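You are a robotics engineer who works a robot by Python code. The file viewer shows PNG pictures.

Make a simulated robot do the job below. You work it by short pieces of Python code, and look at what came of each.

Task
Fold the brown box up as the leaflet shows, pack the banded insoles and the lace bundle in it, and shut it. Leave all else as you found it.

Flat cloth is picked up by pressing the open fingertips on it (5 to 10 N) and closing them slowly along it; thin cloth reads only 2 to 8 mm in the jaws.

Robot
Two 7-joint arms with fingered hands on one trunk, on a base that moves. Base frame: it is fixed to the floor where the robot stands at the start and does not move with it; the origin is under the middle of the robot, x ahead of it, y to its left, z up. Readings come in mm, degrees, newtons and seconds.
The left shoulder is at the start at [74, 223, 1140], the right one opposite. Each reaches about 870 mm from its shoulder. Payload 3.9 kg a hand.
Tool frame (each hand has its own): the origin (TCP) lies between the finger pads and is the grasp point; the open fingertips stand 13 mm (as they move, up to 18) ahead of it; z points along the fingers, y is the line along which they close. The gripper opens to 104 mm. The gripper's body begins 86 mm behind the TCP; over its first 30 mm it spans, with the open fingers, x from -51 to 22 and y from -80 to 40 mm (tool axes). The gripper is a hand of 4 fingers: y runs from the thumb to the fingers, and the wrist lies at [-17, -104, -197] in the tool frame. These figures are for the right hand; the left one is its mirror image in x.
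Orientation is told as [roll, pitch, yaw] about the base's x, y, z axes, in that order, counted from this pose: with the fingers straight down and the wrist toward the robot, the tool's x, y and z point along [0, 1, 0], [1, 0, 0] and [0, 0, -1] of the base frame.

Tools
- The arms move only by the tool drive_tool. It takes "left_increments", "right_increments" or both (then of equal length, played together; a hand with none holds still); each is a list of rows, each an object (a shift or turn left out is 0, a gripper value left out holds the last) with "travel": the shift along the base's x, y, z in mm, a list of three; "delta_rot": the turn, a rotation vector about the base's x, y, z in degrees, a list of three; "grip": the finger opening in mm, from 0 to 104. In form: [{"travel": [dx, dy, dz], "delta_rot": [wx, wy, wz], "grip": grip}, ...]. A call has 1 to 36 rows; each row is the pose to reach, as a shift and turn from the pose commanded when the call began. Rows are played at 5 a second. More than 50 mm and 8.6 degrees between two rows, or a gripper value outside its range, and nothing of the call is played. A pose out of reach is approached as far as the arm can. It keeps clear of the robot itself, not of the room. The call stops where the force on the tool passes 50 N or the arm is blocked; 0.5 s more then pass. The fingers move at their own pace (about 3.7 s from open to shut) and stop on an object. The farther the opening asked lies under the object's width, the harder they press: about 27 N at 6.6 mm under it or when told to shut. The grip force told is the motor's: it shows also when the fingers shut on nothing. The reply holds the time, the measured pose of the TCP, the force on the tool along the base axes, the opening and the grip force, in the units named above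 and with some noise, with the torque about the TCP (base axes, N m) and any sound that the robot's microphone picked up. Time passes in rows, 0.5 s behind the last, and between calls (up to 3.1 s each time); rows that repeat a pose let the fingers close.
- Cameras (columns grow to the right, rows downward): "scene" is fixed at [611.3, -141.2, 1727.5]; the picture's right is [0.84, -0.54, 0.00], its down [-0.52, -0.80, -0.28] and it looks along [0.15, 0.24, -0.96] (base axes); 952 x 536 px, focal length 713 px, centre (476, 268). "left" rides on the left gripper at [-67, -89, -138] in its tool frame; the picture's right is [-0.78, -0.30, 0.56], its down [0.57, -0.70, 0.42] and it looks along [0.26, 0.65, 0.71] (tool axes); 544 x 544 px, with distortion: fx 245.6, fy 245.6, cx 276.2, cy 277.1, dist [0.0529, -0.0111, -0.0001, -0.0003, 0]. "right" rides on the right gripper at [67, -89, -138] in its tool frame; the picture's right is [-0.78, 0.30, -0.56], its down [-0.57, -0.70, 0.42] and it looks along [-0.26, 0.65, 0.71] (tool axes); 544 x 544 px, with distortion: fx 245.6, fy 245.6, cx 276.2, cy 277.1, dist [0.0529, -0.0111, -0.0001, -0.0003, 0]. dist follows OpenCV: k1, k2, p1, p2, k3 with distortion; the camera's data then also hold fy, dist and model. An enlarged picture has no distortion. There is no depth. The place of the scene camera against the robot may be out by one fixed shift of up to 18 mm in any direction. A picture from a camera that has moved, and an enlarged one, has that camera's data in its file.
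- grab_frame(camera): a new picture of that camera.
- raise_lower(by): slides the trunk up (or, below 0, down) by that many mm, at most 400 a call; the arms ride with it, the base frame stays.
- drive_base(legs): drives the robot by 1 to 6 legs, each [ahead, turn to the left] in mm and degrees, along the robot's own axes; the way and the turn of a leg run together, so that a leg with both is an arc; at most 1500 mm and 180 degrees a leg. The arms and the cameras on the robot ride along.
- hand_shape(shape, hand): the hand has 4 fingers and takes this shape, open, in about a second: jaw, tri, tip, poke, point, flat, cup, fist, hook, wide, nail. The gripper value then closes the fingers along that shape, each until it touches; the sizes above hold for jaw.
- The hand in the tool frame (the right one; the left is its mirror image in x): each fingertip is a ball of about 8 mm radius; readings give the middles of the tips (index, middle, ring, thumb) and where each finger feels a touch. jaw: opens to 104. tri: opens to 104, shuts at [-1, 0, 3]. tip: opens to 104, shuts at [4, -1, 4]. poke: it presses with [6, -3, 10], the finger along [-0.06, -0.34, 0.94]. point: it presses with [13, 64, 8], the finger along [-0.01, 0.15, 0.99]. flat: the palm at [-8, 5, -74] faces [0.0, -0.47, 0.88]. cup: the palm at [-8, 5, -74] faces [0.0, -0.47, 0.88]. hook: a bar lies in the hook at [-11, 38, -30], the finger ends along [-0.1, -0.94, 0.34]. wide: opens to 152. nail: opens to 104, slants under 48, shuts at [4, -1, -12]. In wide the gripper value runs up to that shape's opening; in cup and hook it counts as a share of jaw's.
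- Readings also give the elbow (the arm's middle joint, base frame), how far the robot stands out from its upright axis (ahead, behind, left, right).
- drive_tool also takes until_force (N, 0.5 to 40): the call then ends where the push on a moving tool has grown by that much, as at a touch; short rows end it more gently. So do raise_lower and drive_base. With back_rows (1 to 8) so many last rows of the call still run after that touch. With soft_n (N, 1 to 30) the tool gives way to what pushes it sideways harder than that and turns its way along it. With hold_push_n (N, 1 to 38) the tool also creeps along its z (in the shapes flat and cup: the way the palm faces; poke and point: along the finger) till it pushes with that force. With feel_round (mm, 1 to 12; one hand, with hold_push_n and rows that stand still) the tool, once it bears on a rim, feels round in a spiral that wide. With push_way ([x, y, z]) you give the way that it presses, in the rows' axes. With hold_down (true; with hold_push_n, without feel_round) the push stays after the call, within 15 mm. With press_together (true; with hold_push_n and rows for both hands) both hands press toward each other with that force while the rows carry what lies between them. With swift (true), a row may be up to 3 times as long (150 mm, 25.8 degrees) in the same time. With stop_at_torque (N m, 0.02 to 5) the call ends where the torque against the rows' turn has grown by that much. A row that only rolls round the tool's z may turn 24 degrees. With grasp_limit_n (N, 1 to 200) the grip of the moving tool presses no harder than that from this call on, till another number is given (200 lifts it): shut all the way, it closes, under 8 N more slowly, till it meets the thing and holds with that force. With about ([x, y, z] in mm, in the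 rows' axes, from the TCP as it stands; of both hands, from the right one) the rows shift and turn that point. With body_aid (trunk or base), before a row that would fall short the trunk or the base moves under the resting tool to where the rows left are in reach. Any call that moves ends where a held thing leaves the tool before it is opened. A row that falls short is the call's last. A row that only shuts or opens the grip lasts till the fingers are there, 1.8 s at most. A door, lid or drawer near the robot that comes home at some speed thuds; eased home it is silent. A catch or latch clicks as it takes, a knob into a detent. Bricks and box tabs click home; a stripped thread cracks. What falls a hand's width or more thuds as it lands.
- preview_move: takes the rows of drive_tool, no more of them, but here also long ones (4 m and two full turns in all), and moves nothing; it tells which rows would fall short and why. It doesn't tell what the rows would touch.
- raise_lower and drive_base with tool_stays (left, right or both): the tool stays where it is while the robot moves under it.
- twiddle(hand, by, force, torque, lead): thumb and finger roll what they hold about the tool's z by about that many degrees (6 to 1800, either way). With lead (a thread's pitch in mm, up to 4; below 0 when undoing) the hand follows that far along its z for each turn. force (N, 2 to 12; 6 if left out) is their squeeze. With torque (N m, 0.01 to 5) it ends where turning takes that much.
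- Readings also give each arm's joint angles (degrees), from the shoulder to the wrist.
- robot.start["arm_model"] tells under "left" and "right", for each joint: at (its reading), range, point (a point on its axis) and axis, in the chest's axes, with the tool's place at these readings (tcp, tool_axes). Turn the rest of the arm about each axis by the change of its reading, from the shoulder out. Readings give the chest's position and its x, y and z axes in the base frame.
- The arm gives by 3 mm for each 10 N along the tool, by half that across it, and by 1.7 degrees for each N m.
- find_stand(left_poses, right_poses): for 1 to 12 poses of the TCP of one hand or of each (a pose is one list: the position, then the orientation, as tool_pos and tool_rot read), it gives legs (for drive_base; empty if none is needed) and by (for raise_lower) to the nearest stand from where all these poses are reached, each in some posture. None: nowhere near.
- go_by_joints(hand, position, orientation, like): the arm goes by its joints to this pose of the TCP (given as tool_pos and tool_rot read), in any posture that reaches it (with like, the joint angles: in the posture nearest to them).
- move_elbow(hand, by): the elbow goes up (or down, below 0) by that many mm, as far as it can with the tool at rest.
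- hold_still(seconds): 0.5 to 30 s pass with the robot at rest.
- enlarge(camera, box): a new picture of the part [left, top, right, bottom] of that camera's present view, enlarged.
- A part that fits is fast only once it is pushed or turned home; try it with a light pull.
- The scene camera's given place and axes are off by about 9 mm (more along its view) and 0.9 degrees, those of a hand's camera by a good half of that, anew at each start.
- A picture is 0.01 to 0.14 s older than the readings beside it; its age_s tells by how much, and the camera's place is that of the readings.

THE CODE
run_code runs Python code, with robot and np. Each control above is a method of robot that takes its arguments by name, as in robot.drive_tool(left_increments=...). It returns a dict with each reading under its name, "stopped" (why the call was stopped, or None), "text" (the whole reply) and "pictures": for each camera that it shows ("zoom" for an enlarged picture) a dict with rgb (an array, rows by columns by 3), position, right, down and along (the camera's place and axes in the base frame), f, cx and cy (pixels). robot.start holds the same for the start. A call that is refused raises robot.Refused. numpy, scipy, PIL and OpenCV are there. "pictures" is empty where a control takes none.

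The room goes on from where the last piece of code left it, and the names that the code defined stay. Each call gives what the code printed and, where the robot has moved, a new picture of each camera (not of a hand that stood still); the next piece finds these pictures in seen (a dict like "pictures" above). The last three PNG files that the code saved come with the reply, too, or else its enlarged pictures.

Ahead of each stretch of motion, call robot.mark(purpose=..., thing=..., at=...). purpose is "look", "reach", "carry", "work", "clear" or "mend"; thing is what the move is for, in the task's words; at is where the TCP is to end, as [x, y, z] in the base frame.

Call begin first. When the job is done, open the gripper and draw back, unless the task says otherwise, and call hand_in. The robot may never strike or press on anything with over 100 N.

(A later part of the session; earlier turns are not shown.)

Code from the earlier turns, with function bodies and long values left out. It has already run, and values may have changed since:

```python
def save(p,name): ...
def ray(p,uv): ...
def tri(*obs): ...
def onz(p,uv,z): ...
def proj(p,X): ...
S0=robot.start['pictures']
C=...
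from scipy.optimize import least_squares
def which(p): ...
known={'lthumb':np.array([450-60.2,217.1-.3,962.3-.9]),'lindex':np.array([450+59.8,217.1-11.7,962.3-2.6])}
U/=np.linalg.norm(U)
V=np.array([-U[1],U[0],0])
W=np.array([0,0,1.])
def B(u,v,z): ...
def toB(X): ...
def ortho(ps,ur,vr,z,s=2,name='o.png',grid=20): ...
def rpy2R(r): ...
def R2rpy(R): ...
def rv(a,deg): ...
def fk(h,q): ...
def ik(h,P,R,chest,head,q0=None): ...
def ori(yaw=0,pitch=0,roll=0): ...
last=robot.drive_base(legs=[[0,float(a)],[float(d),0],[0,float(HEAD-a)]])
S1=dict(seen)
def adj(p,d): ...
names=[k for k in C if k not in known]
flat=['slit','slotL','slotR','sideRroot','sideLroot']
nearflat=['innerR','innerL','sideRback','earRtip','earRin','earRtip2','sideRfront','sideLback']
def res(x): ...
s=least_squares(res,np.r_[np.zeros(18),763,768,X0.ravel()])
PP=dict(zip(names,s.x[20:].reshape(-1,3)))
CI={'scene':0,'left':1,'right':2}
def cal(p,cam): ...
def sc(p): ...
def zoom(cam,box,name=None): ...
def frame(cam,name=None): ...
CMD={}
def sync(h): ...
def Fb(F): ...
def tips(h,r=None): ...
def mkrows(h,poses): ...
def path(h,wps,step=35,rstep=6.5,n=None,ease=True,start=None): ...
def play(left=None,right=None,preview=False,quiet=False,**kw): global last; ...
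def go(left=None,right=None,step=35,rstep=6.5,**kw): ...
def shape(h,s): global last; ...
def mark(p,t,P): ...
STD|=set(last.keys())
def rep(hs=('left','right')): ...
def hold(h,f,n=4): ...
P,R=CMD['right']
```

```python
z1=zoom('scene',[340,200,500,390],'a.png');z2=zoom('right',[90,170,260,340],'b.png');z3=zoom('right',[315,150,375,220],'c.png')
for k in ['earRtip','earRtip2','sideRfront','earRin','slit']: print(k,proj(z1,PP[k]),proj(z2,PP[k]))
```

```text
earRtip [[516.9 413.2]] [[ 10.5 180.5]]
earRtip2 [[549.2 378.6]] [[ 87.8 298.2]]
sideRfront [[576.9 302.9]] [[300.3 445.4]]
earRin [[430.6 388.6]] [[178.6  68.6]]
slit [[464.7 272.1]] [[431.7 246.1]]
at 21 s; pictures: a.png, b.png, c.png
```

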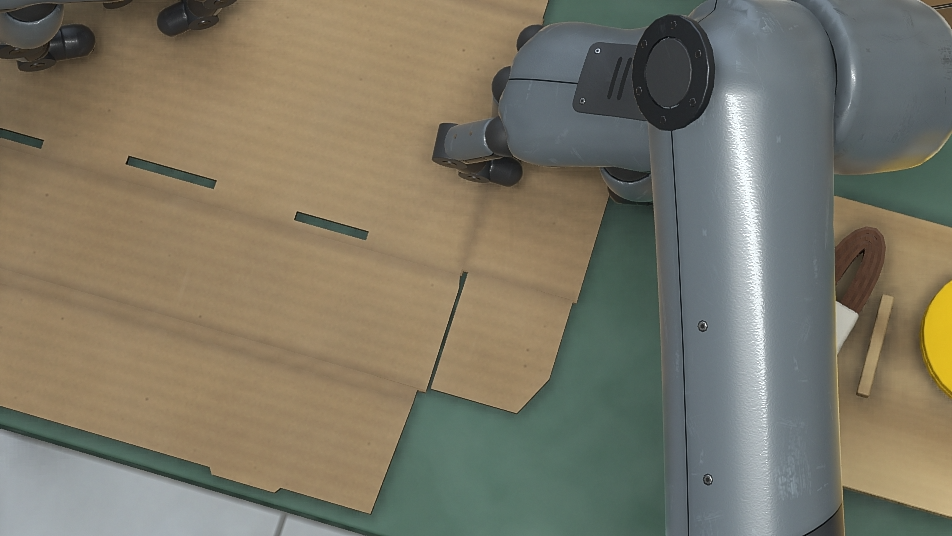

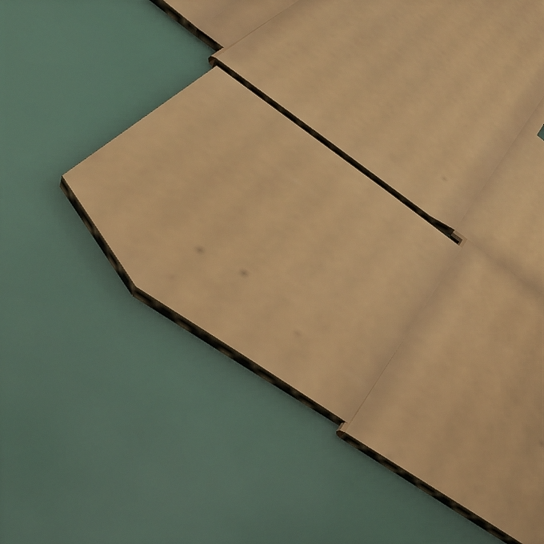

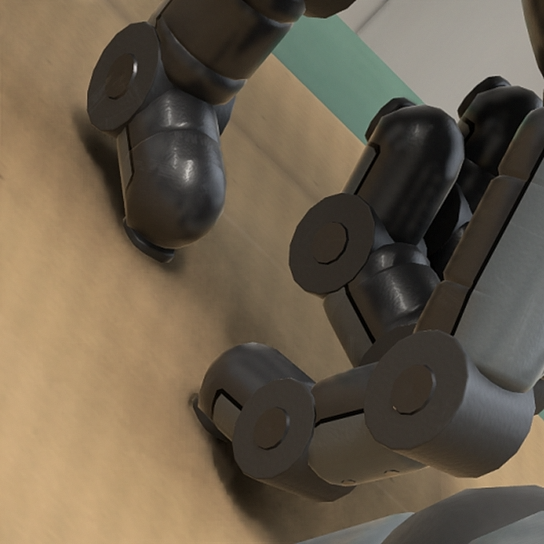

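```python
for k,uv,uv1 in [('earRtip',(62,177),(517,413)),('earRtip2',(136,288),(549,379)),('sideRfront',(338,430),(576.5,303)),('earRin',(217,66),(431,389)),('slit',(459,238),(464.5,272))]:
    print(k,toB(PP[k]),toB(onz(z2,uv,762.5)),toB(tri((z1,uv1),(z2,uv))[0]),tri((z1,uv1),(z2,uv))[1])
print(toB(z2['position']),z2['f'],z2['cx'],z2['cy'],z2['age_s'])
f=frame('right');print(proj(f,PP['earRtip']),proj(f,PP['innerR']),proj(f,PP['innerL']),proj(f,PP['trayBL']),proj(f,B(*tips('right')[3])),proj(f,B(*tips('right')[0])))
print(toB(onz(f,(108,228),762.5)),toB(onz(f,(298,538),767.4)))
print(proj(z3,B(*tips('left')[0])),proj(z3,B(*tips('left')[3])))
print(robot.grab_frame(camera='right')['text'])
```

```text
earRtip [199.1 -59.8 763.4] [192.5 -56.1 762.5] [196.9 -57.4 765. ] [3.4 3.4]
earRtip2 [209.1 -39.3 762.6] [202.8 -35.5 762.5] [207.2 -37.3 765.7] [3.4 3.4]
sideRfront [211.3   0.4 762.1] [205.1   4.2 762.5] [211.1   1.  770.6] [2.6 2.6]
earRin [155.7 -59.7 762.7] [148.3 -56.  762.5] [154.6 -57.3 766. ] [3.5 3.5]
slit [154.3  -0.1 762.6] [146.8   3.9 762.5] [154.7   1.  768.9] [2.4 2.4]
[281.3  -6.5 887. ] 791.6 590.1 341.8 0.043
[[ 91.4 225.7]] [[ 49.1 106.4]] [[236.3  67.7]] [[284.2 547.7]] [[277.3 362.1]] [[288.2 282.3]]
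[194.3 -54.9 762.5] [276.1  92.2 767.4]
[[205.9 377.5]] [[130.4 186.9]]
taken
at 21 s; pictures: none, as the robot has not moved
```

```python
def raw(cam,box,name=None):
    p=robot.enlarge(camera=cam,box=[int(b) for b in box])['pictures']['zoom'];p['cam']=CI[cam]
    if name: save(p,name)
    return p
q2=raw('right',[90,170,260,340]);q3=raw('right',[315,150,375,220]);q4=raw('right',[215,260,345,390])
q5=raw('left',[205,250,335,380],'a.png');q6=raw('scene',[230,175,450,290],'b.png');q7=raw('left',[260,0,380,120])
TL=tips('left');TR=tips('right')
print(proj(cal(q5,'left'),[B(*TL[0]),B(*TL[3])]),proj(sc(q6),[B(*TL[0]),B(*TL[3]),B(*TR[0])]),proj(cal(q7,'left'),B(*TR[3])))
```

```text
[[253.  158.7]
 [290.7 418.2]] [[348.5 165.7]
 [205.9 196.3]
 [854.5 395.6]] [[412.2 279.9]]
at 21 s; pictures: a.png, b.png
```

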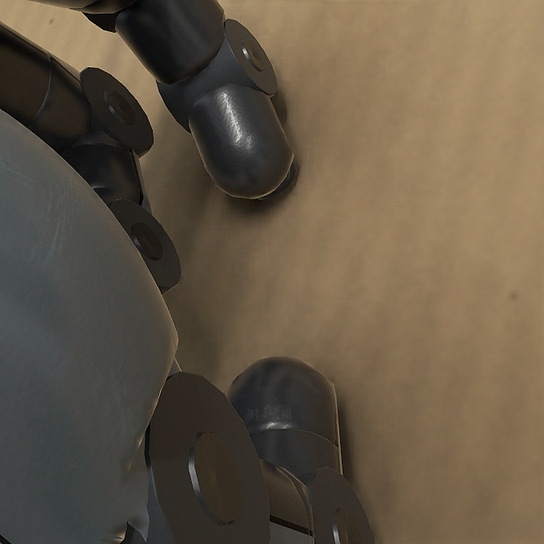

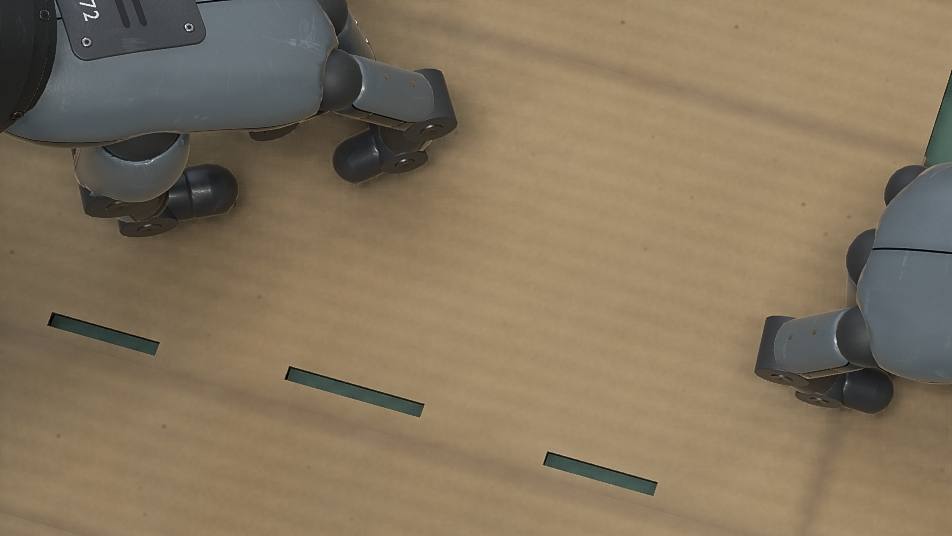

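```python
for k,uv in [('earRtip',(62,177)),('earRtip2',(136,288)),('sideRfront',(338,430)),('earRin',(217,66))]: C[k].append((q2,uv))
known.update({'li':B(*TL[0]),'lt':B(*TL[3]),'ri':B(*TR[0]),'rt':B(*TR[3])})
C['li']=[(q6,(355,160)),(q5,(250,155)),(q3,(245,389))]
C['lt']=[(q6,(213,189)),(q5,(284,412)),(q3,(177,197))]
C['ri']=[(q6,(870,390)),(q4,(347,110))]
C['rt']=[(q4,(303,437))]
def res(x):
    D=x[:18].reshape(3,6);zb,zt=x[18:20];X=x[20:].reshape(-1,3);r=[(zb-762.4)/.5]
    for k,P in list(zip(names,X))+list(known.items()):
        for p,uv in C[k]:
            sg=p['f']/np.linalg.norm(P-p['position'])*(2 if k in('lthumb','lindex') else 0.8 if (k in known or p['cam']) else .4)
            r+=list((proj(adj(p,D[p['cam']]),P)[0]-uv)/sg)
        if k in flat: r.append((P[2]-zb)/0.3)
        if k in nearflat: r.append((P[2]-zb)/.5)
        if k.startswith('tray'): r.append((P[2]-zt)/.3)
    r+=list(D[0,:3]/12)+list(D[0,3:]/.8)+list(D[1:,:3].ravel()/5)+list(D[1:,3:].ravel()/.5)
    return np.array(r)
s=least_squares(res,s.x)
D=s.x[:18].reshape(3,6);print(np.round(D,2).tolist(),s.x[18:20],s.cost,len(s.fun))
PP=dict(zip(names,s.x[20:].reshape(-1,3)))
for k in PP: print(k,toB(PP[k]))
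```

```text
[[-5.02, -6.25, 24.32, -0.31, 0.42, 0.11], [0.79, 1.93, -0.32, -0.28, -0.05, 0.0], [-5.29, -1.87, 2.76, -0.11, -0.52, -0.02]] [762.2 766.5] 24.837846193573146 189
innerR [ 142.2 -123.9  762.3]
innerL [-148.1 -124.6  762.2]
sideRback [205.7 131.4 762.3]
sideRroot [148.8 131.8 762.2]
earRtip [194.4 -59.9 762.5]
slit [149.9  -1.2 762.2]
slotL [-105.     2.3  762.3]
slotR [ 99.    3.2 762.3]
trayFL [274.3 -51.  766.5]
trayBL [274.1  84.1 766.5]
trayFR [654.7 -49.3 766.5]
bandFL [442.5  -7.6 789.2]
bandFR [481.2  -7.3 787.5]
bandBL [441.6  63.9 789.2]
earRin [151.5 -60.1 762.2]
earRtip2 [204.2 -39.9 762.1]
sideRfront [206.2  -0.8 761.9]
sideLback [-211.5  129.7  762.3]
sideLroot [-154.9  130.8  762.3]
at 21 s; pictures: none, as the robot has not moved
```

```python
ZB=762.2
U=(PP['sideRback']-PP['sideLback']);U[2]=0;U/=np.linalg.norm(U);V=np.array([-U[1],U[0],0])
O=(PP['sideRroot']+PP['sideLroot'])/2;O=O+V*((PP['slit']-O)@V);O[2]=0
O0,U0,V0=O.copy(),U.copy(),V.copy()
for k in PP: print(k,toB(PP[k]))
P,R=CMD['right'];R=ori(90,-5)
play(right=[(P-U*d-W*1.0,R,None) for d in (3,4,5,6,7)],hold_push_n=3,until_force=7)
z2=zoom('right',[90,170,330,390],'a.png');zoom('left',[260,0,380,120],'b.png');z1=zoom('scene',[340,200,500,390],'c.png')
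```

```text
innerR [ 144.2 -122.7  762.3]
innerL [-146.1 -122.2  762.2]
sideRback [208.7 132.4 762.3]
sideRroot [151.9 133.  762.2]
earRtip [196.6 -58.9 762.5]
slit [152.4   0.  762.2]
slotL [-102.5    4.6  762.3]
slotR [101.5   4.6 762.3]
trayFL [276.5 -50.3 766.5]
trayBL [276.9  84.8 766.5]
trayFR [657.  -50.2 766.5]
bandFL [445.   -7.6 789.2]
bandFR [483.7  -7.4 787.5]
bandBL [444.4  63.9 789.2]
earRin [153.8 -58.9 762.2]
earRtip2 [206.5 -38.9 762.1]
sideRfront [208.7   0.1 761.9]
sideLback [-208.4  132.4  762.3]
sideLroot [-151.9  133.3  762.3]
t 22.8 stopped: None {'left_still pressing with': 10}
  left tcp [-47.2  73.3 758.4] rpy [ -0.2  -0.2 -50. ] F [-4.3 -0.1  9.7] gap 29.4 0.0 q [ 20  15 -23  98  34 -73 -18]
    tips [-25.1  79.9 770.9] [-57.2  79.5 804.3] [-71.5  91.9 812.6] [-65.   56.6 771.4]
    touch [-26.8  75.5 763.4] None None [-59.6  57.4 763.7]
  right tcp [180.1  59.6 758.1] rpy [ 0.1 -4.9 89.7] F [ 7.  -0.4  1.7] gap 41.5 0.1 q [ 27  26 -14  85  72 -89 -67]
    tips [154.1  49.6 772.3] [187.2  71.  803.3] [191.6  88.9 810.8] [211.   59.9 768.6]
    touch None None None [205.5  63.8 761.9]
at 23 s; pictures: scene, right, a.png, b.png, c.png
```

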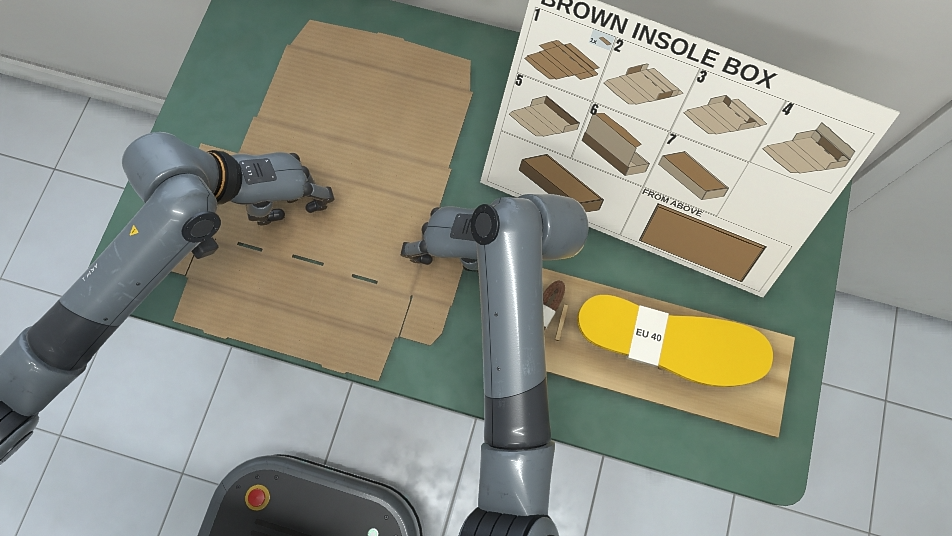

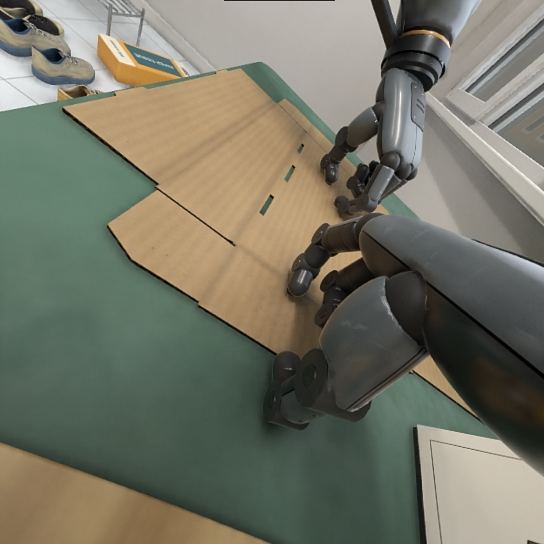

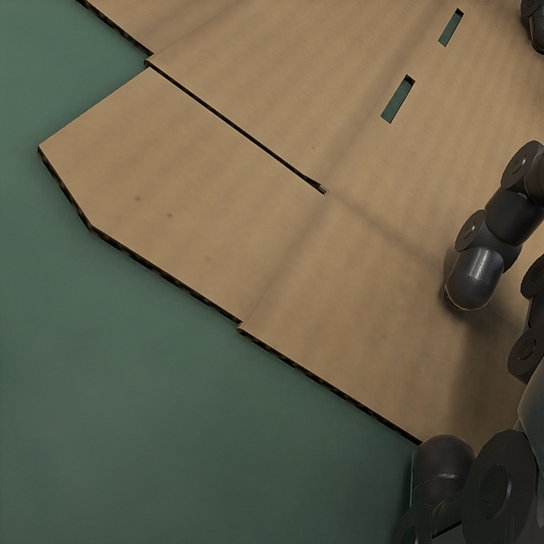

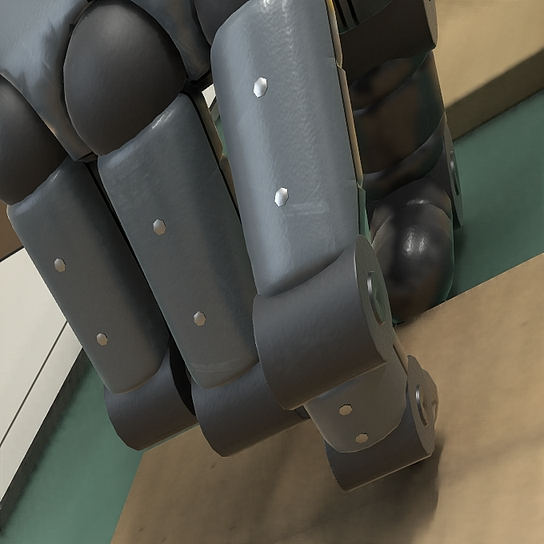

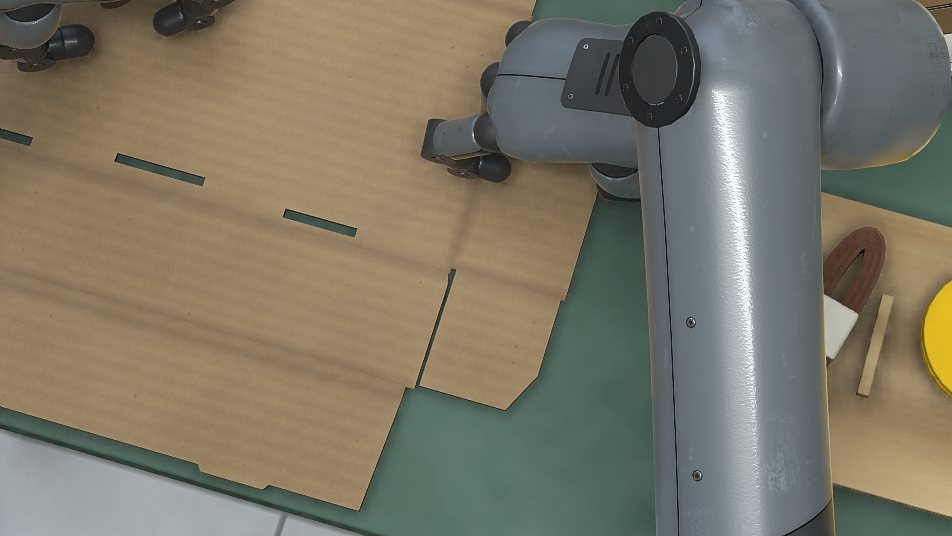

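```python
P,R=CMD['right'];R=ori(90,-5)
mark('work','fold the right side wall up',P-U*2+W*14)
play(right=[(P-U*d+W*z,R,None) for d,z in ((0.1,1),(0.2,2.5),(0.4,4.5),(0.7,7),(1.2,10),(2.0,14))])
z2=zoom('right',[90,170,330,390],'a.png');zoom('left',[260,0,380,120],'b.png');z1=zoom('scene',[340,200,500,390],'c.png')
```

```text
t 24.5 stopped: None {'left_still pressing with': 10}
  left tcp [-47.1  73.4 758.8] rpy [ -0.2  -0.2 -50. ] F [-2.8 -0.6 10.7] gap 29.7 0.0 q [ 20  15 -23  98  34 -73 -18]
    tips [-24.8  81.2 770.8] [-57.1  79.6 804.7] [-71.5  92.  813. ] [-65.3  57.9 772. ]
    touch [-25.7  74.4 762.5] None None [-58.1  57.4 762.2]
  right tcp [177.1  59.9 771.1] rpy [ 0.2 -5.3 90.1] F [ 5.5 -0.  -1. ] gap 40.4 0.0 q [ 28  26 -14  86  73 -90 -65]
    tips [151.3  49.7 785.5] [184.5  71.3 816.3] [188.7  89.3 823.6] [207.1  60.  781.3]
    touch None None None [200.1  64.6 773.9]
at 25 s; pictures: scene, right, a.png, b.png, c.png
```

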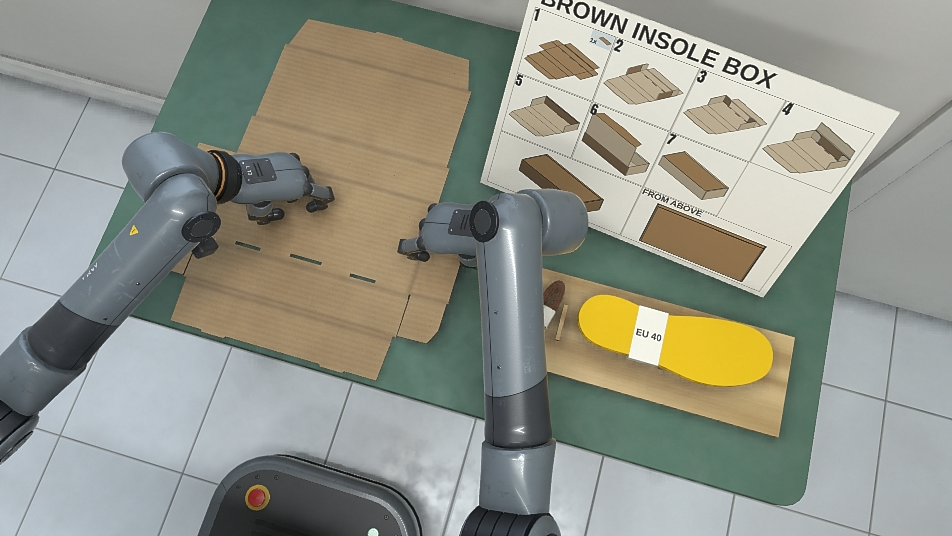

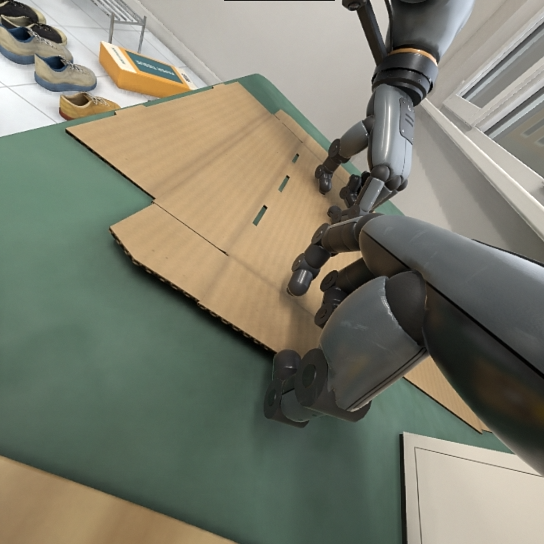

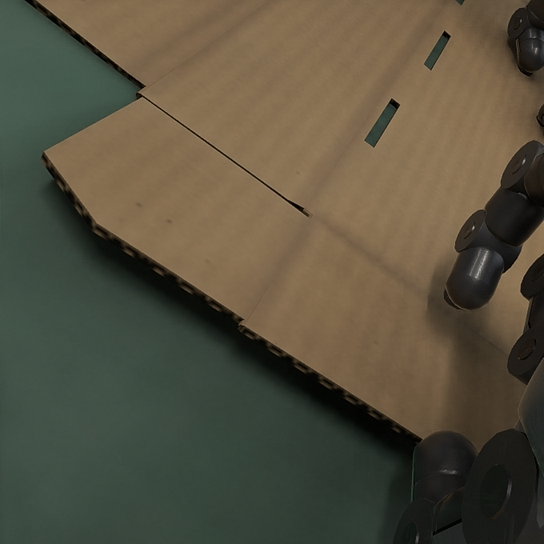

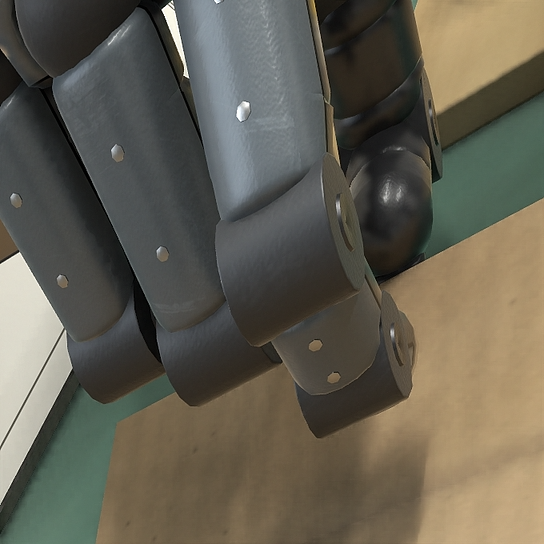

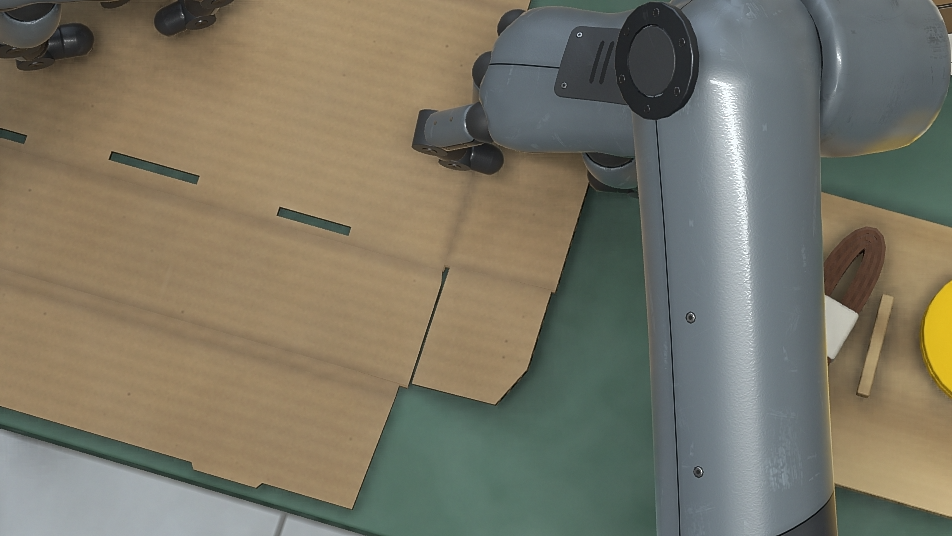

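```python
P,R=CMD['right'];R=ori(90,-5)
th0=np.radians(12);Pc=P-57*(U*np.cos(th0)+W*np.sin(th0))
def arc(th,r): th=np.radians(th);return Pc+r*(U*np.cos(th)+W*np.sin(th))
mark('work','fold the right side wall up',arc(112,46))
play(right=[(arc(t,r),R,None) for t,r in ((15,57),(20,56.9),(27,56.7),(35,56.5),(43,56.2),(51,55.9),(59,55.5),(65,55.1))])
z2=zoom('right',[90,170,330,390],'a.png');zoom('left',[260,0,380,120],'b.png');z1=zoom('scene',[340,200,500,390],'c.png')
```

```text
t 27.4 stopped: None {'left_still pressing with': 10}
  left tcp [-47.   73.4 758.8] rpy [ -0.2  -0.4 -50.2] F [-1.9 -1.1 11.4] gap 30.2 0.2 q [ 20  15 -23  98  34 -73 -18]
    tips [-24.7  81.2 770.9] [-57.1  79.6 804.7] [-71.5  92.  812.9] [-64.8  57.3 771.4]
    touch [-24.8  75.1 763. ] None None [-59.4  56.4 763.3]
  right tcp [141.7  59.7 811.2] rpy [ 0.3 -5.3 90.2] F [-0.5  0.3 -0.2] gap 40.9 0.1 q [ 30  25 -15  91  72 -92 -58]
    tips [115.9  49.5 825.6] [149.   71.3 856.3] [153.2  89.3 863.7] [171.8  60.3 821.6]
at 27 s; pictures: scene, right, a.png, b.png, c.png
```

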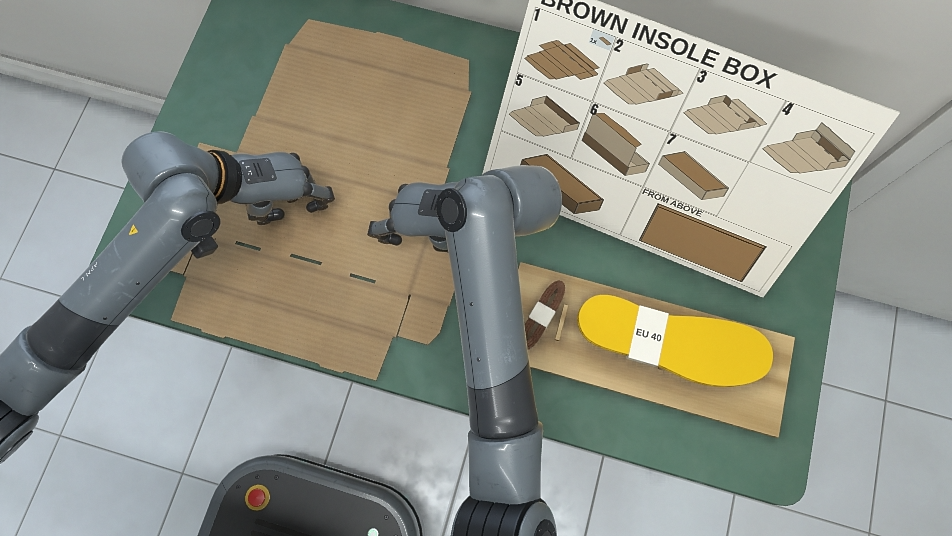

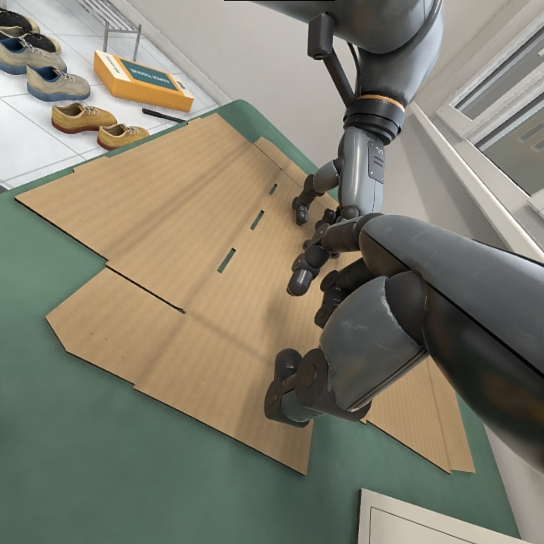

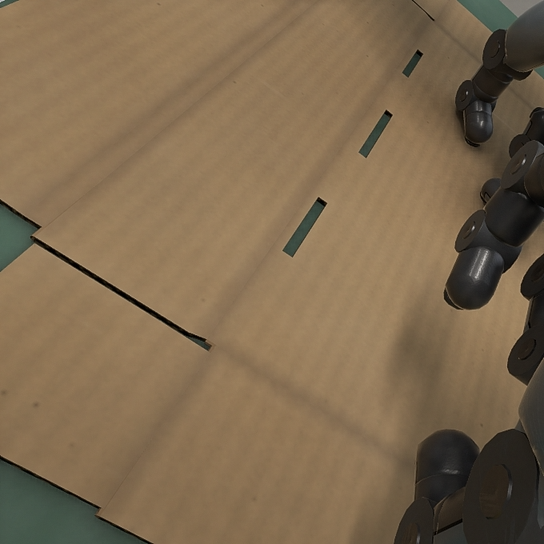

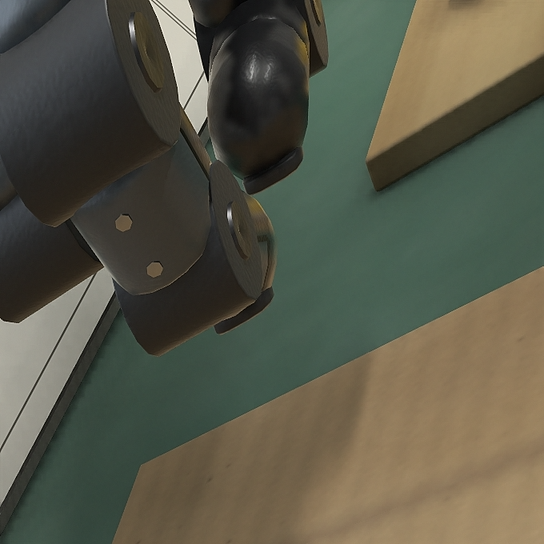

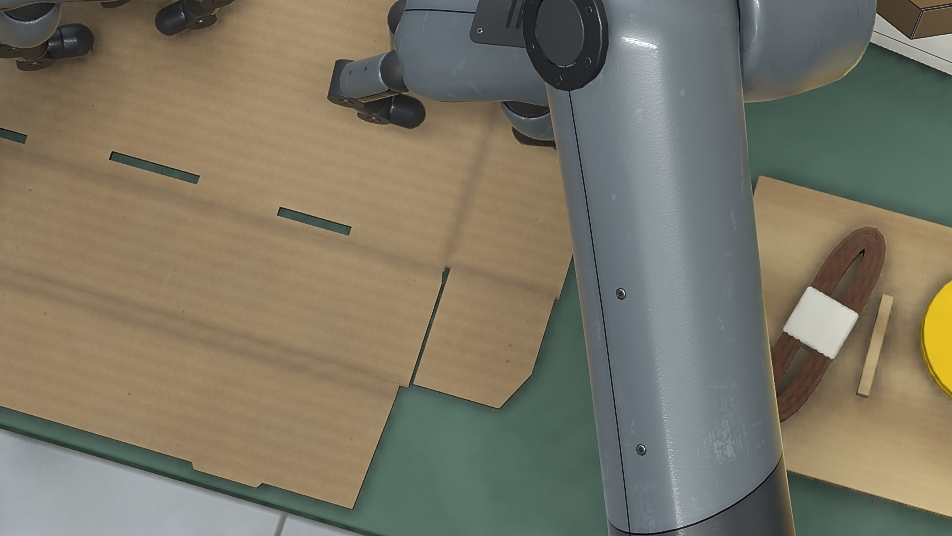

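```python
zoom('left',[295,10,345,80],'a.png');zoom('right',[285,195,320,230],'b.png')
f=frame('left');print(toB(f['position']))
f=frame('scene')
print([toB(onz(f,uv,759.2)) for uv in [(100,305),(230,342),(380,384),(600,451),(780,502),(90,275),(150,133),(200,20)]])
```

```text
[-74.2 -36.  895.5]
[array([-256.8, -129.1,  759.2]), array([ -68.8, -128.1,  759.2]), array([ 141.6, -126.2,  759.2]), array([ 440.7, -130. ,  759.2]), array([ 674.3, -128.4,  759.2]), array([-287.6,  -93.9,  759.2]), array([-293.9,  128.2,  759.2]), array([-296.2,  326.6,  759.2])]
at 27 s; pictures: a.png, b.png
```

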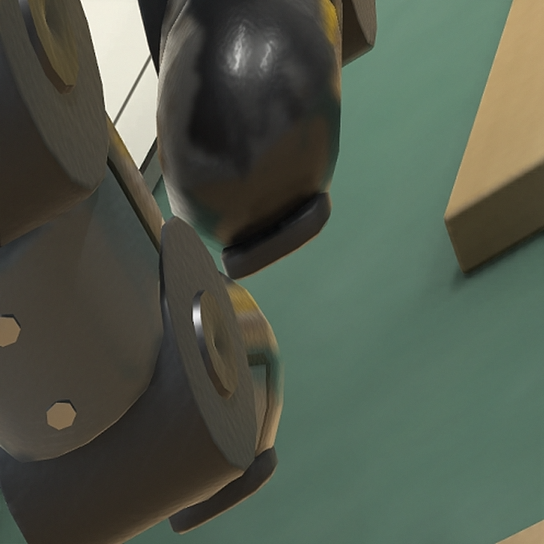

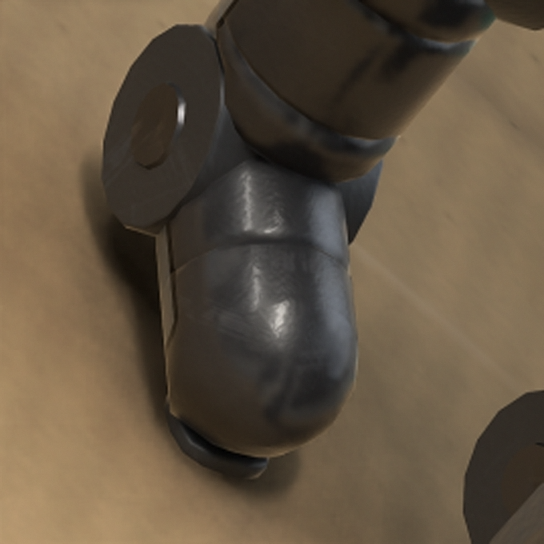

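```python
s0=sc(S0['scene']);r1=cal(S1['right'],'right');l0=cal(S0['left'],'left')
for nm,o in [('BL',[(s0,(481,182)),(r1,(226,229)),(l0,(277,203))]),('BR',[(s0,(764,297)),(r1,(413,397)),(l0,(364,57))]),('TL',[(r1,(401,14)),(l0,(150,106))])]:
    X,e=tri(*o);print(nm,toB(X),e)
print([toB(onz(z1,uv,ZB)) for uv in [(446,268),(352,508),(500,408),(349,231),(110,156)]])
IDX={'right':np.array([10.2,27,-11.9]),'left':np.array([-9.8,26.5,-12.0])};THB={'right':np.array([1,-29,-12.9]),'left':np.array([-1,-29,-13.1])}
def at(tip,u,v,z,R,g=None): return (B(u,v,z)-R@np.array(tip),R,g)
Rr=ori(5,5);Rl=ori(-25,5)
wl=[(CMD['left'][0]+W*14,None,33),at(IDX['left'],-186,145,782,Rl,40),at(IDX['left'],-186,145,771,Rl,40)]
wr=[at(IDX['right'],163,144,785,Rr,40),at(IDX['right'],163,144,771,Rr,40)]
go(wl+[at(IDX['left'],-186,-10,768,Rl,40)],wr+[at(IDX['right'],163,-10,768,Rr,40)],preview=True)
```

```text
BL [191.4 188.1 760.9] [1.1 1.6 2.5]
BR [610.4 128.7 761.3] [1.9 0.8 2.7]
TL [ 211.2  328.1 1025.4] [0.1 0.1]
[array([143.1,  -0.6, 762.2]), array([ 135.5, -123. ,  762.2]), array([188.1, -58.8, 762.2]), array([ 92.3,   4.1, 762.2]), array([-32.2,   8. , 762.2])]
every row is in reach
left fingertips at the last pose, as now bent (base frame): [[444.0, 358.0, 764.0], [418.0, 372.0, 800.0], [409.0, 389.0, 809.0], [398.0, 354.0, 769.0]]
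right fingertips at the last pose, as now bent (base frame): [[676.0, 99.0, 768.0], [673.0, 65.0, 805.0], [684.0, 49.0, 813.0], [645.0, 52.0, 775.0]]
at 27 s; pictures: scene
```

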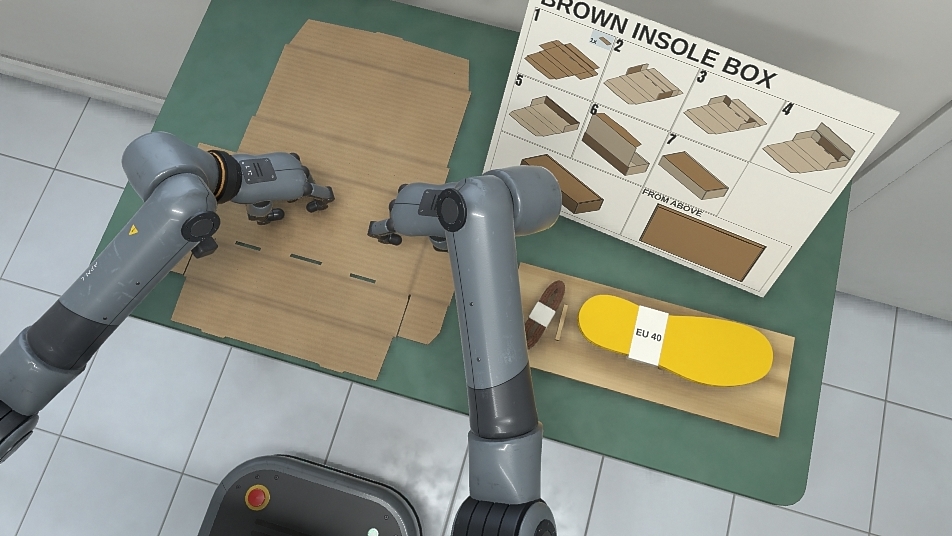

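```python
Rr=ori(10,5);Rl=ori(-10,5)
wl=[(CMD['left'][0]+W*14,None,31),at(IDX['left'],-184,146,782,Rl,40),at(IDX['left'],-184,146,771,Rl,40)]
wr=[at(IDX['right'],164,146,785,Rr,40),at(IDX['right'],164,146,771,Rr,40)]
n=max(len(path('left',wl)),len(path('right',wr)))
pl=path('left',wl,n=n)+[at(IDX['left'],-184,146,z,Rl,40) for z in (769,767.8)]
pr=path('right',wr,n=n)+[at(IDX['right'],164,146,z,Rr,40) for z in (769,767.8)]
mark('reach','back edges of the side walls of the brown box',pr[-1][0])
play(pl,pr)
```

```text
t 32.0 stopped: None {}
  left tcp [-199.9  120.6  757.5] rpy [  0.1   4.9 -10. ] F [-0.2  0.1  6.1] gap 39.4 0.1 q [ 20  17 -12  92  16 -75   9]
    tips [-184.8  145.5  767.2] [-210.5  122.9  803.6] [-229.3  123.9  812.2] [-203.8   93.5  772.1]
    touch [-183.6  142.4  759.2] None None None
  right tcp [174.4 122.4 757.2] rpy [ 0.1  4.5 10.6] F [0.5 0.5 0.9] gap 40.3 0.0 q [ 23  15 -21  90  14 -74  17]
    tips [159.7 147.7 765.7] [185.5 124.9 803. ] [203.6 125.3 811. ] [179.9  95.  772.5]
    touch [157.3 142.8 758.2] None None None
at 32 s; pictures: scene, right, left
```

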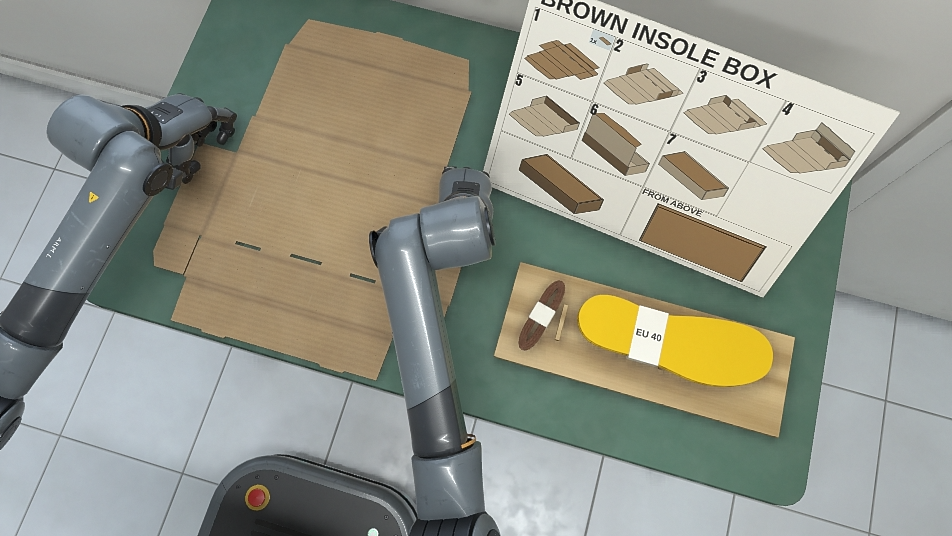

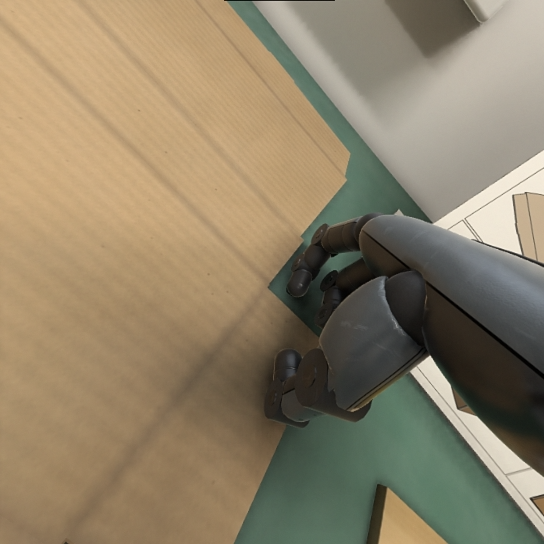

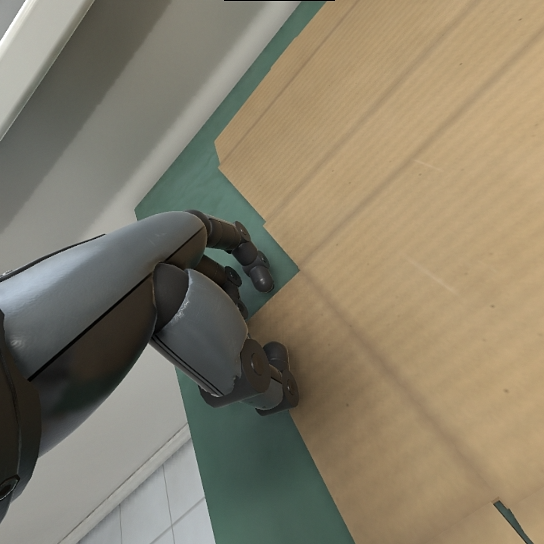

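```python
Pl=CMD['left'][0];Pr=CMD['right'][0]
mark('work','draw the brown box blank over the table edge',Pr-V*158)
go([(Pl-V*8+W*0.5,None,None),(Pl-V*156+W*0.5,None,None)],[(Pr-V*10,None,None),(Pr-V*158,None,None)],step=11)
```

```text
t 35.6 stopped: None {}
  left tcp [-199.   -34.9  758.5] rpy [-0.1  4.8 -9.9] F [1.3 1.8 6.6] gap 40.9 0.2 q [ -8  17 -15 124  10 -80  11]
    tips [-184.4   -8.3  768.2] [-209.9  -32.7  804.6] [-228.7  -31.7  813.1] [-202.9  -62.   773. ]
    touch [-183.6  -12.   760.3] None None None
  right tcp [175.2 -37.  758. ] rpy [ 0.1  4.4 10.6] F [0.5 0.5 1.6] gap 40.2 0.0 q [ -4  18 -26 123   4 -80  20]
    tips [159.8 -10.9 767.6] [186.4 -34.6 803.8] [204.5 -34.2 811.8] [180.8 -64.4 773.3]
    touch [159.2 -15.1 760.2] None None None
at 36 s; pictures: scene, right, left
```

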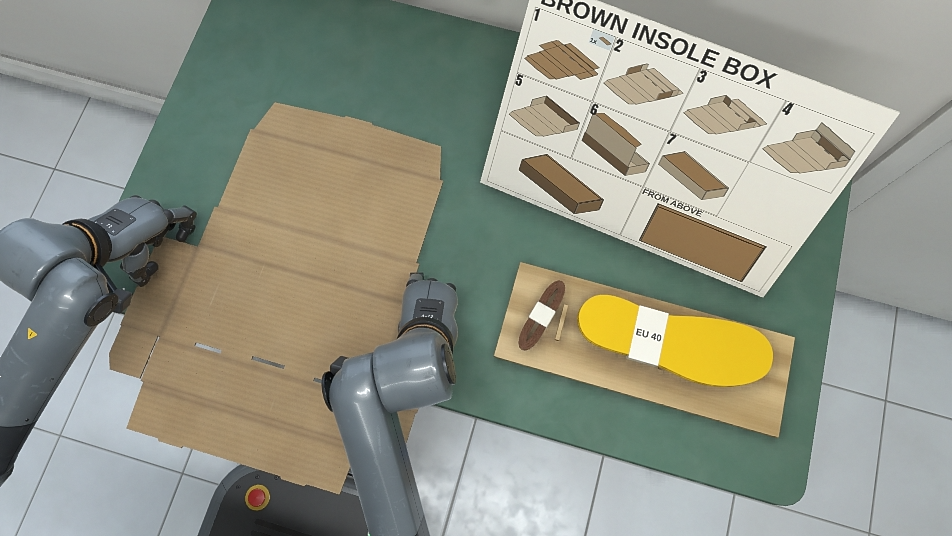

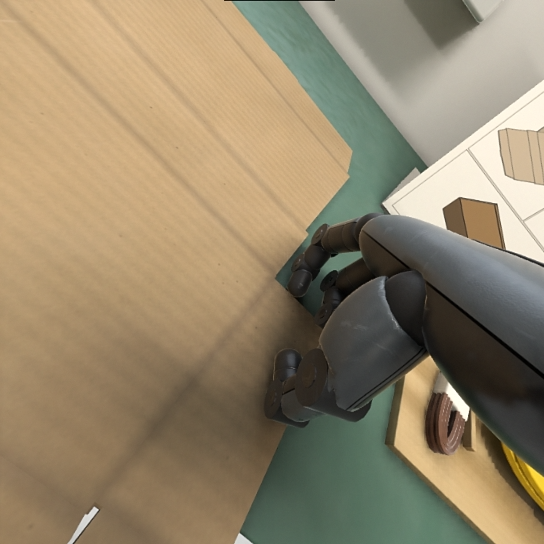

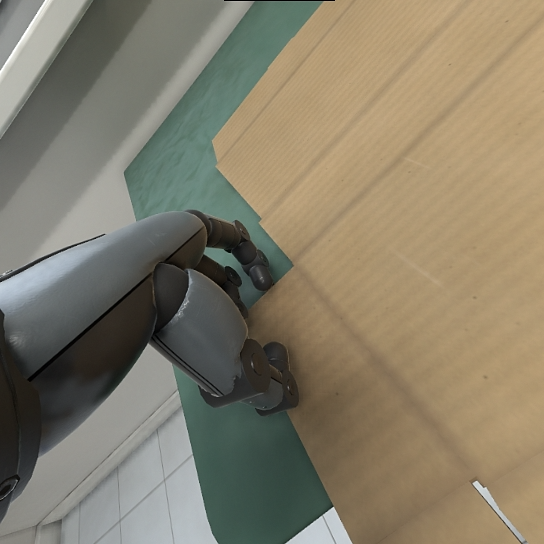

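```python
za=zoom('scene',[90,300,450,502]);zb=zoom('scene',[120,95,480,305])
_=ortho([frame('scene'),za,zb],(-260,260),(-300,260),ZB,2,'a.png')
fl=frame('left');print(toB(onz(fl,(333,507),759)),toB(onz(fl,(290,541),759)),toB(onz(fl,(475,482),ZB)),toB(onz(fl,(293,265),ZB)))
fr=frame('right');print(toB(onz(fr,(243,535),759)),toB(onz(fr,(96,508),ZB)),toB(onz(fr,(275,279),ZB)))
```

```text
[-220. -131.  759.] [-248.1 -131.2  759. ] [-162.1 -148.2  762.2] [-160.3  -15.4  762.2]
[ 206.5 -130.6  759. ] [ 144.6 -148.5  762.2] [144.7 -14.4 762.2]
at 36 s; pictures: a.png
```

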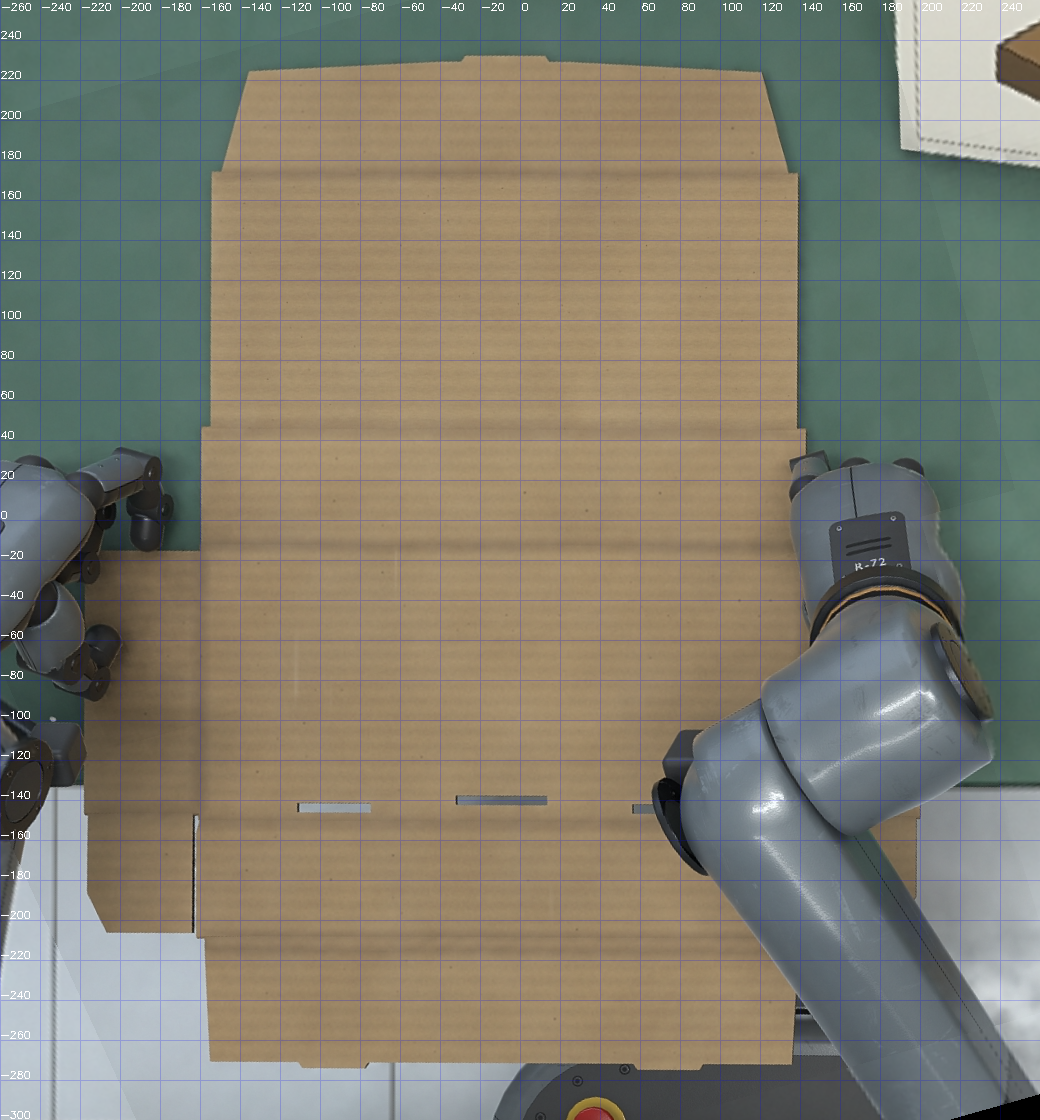

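```python
O=O0-8.5*U-148.3*V
def sidept(h,th,r=50,v=-1,pitch=-30,yaw=65,off=11):
    sg=1 if h=='right' else -1;t=np.radians(th)
    return at(THB[h],sg*(152+r*np.cos(t)+off*np.sin(t)),v,761+r*np.sin(t)-off*np.cos(t),ori(sg*yaw,pitch),40)
Rs=ori(65,-30)
wl=[(CMD['left'][0]+W*15+V*4,None,None),(B(-30,65,772),ori(-50),None),(B(-30,65,758),ori(-50),None)]
wr=[(CMD['right'][0]+W*15+V*4,None,None),at(THB['right'],228,-3,772,Rs),at(THB['right'],224,-2,748,Rs)]
go(wl,wr+[sidept('right',t) for t in (0,40,80,115)],preview=True)
mark('reach','right side wall of the brown box',wr[-1][0])
go(wl,wr)
mark('work','hold the brown box floor down',B(-30,65,757))
hold('left',12,3)
```

```text
every row is in reach
left fingertips at the last pose, as now bent (base frame): [[515.0, 185.0, 766.0], [489.0, 211.0, 800.0], [488.0, 230.0, 808.0], [461.0, 204.0, 767.0]]
right fingertips at the last pose, as now bent (base frame): [[529.0, 75.0, 838.0], [561.0, 40.0, 852.0], [581.0, 38.0, 857.0], [552.0, 31.0, 812.0]]
t 39.5 stopped: None {}
  left tcp [-29.6  64.6 756.8] rpy [ -0.1   0.1 -50. ] F [-0.6  2.1  7.7] gap 41.2 0.0 q [ -5  20 -33 128  21 -75  -9]
    tips [ -2.7  74.8 770.2] [-39.3  70.9 802.8] [-53.6  83.3 811.1] [-52.   45.9 770.4]
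    touch [ -4.7  69.1 761.6] None None [-46.5  45.3 761.7]
  right tcp [191.5  12.1 750.4] rpy [  0.  -30.6  65.3] F [0.8 0.3 0.4] gap 39.9 0.0 q [-27  39  -4 127  94 -53 -69]
    tips [171.   10.1 773.4] [219.8  11.5 788.1] [233.7  24.8 793. ] [220.5  -0.7 746.9]
t 40.3 stopped: None {'left_mean force': [0.14, 1.08, 11.13], 'left_still pressing with': 12, 'right_mean force': [-0.07, -0.15, -0.37]}
  left tcp [-30.1  64.5 758.3] rpy [ -0.1  -0.1 -49.9] F [-1.2  1.6 12.4] gap 39.6 0.0 q [ -5  20 -33 128  21 -75  -9]
    tips [ -4.   73.6 770.7] [-40.   70.7 804.3] [-54.4  83.1 812.5] [-52.1  45.4 771.3]
    touch [ -5.1  68.8 762.3] None None [-45.   44.7 763.4]
  right tcp [191.5  11.6 750.5] rpy [  0.  -30.5  65.3] F [ 0.5  0.4 -0.2] gap 39.9 0.0 q [-27  39  -4 127  94 -53 -69]
    tips [171.    9.6 773.5] [219.8  11.1 788.3] [233.6  24.4 793.1] [220.4  -1.3 747. ]
at 40 s; pictures: scene, right, left
```

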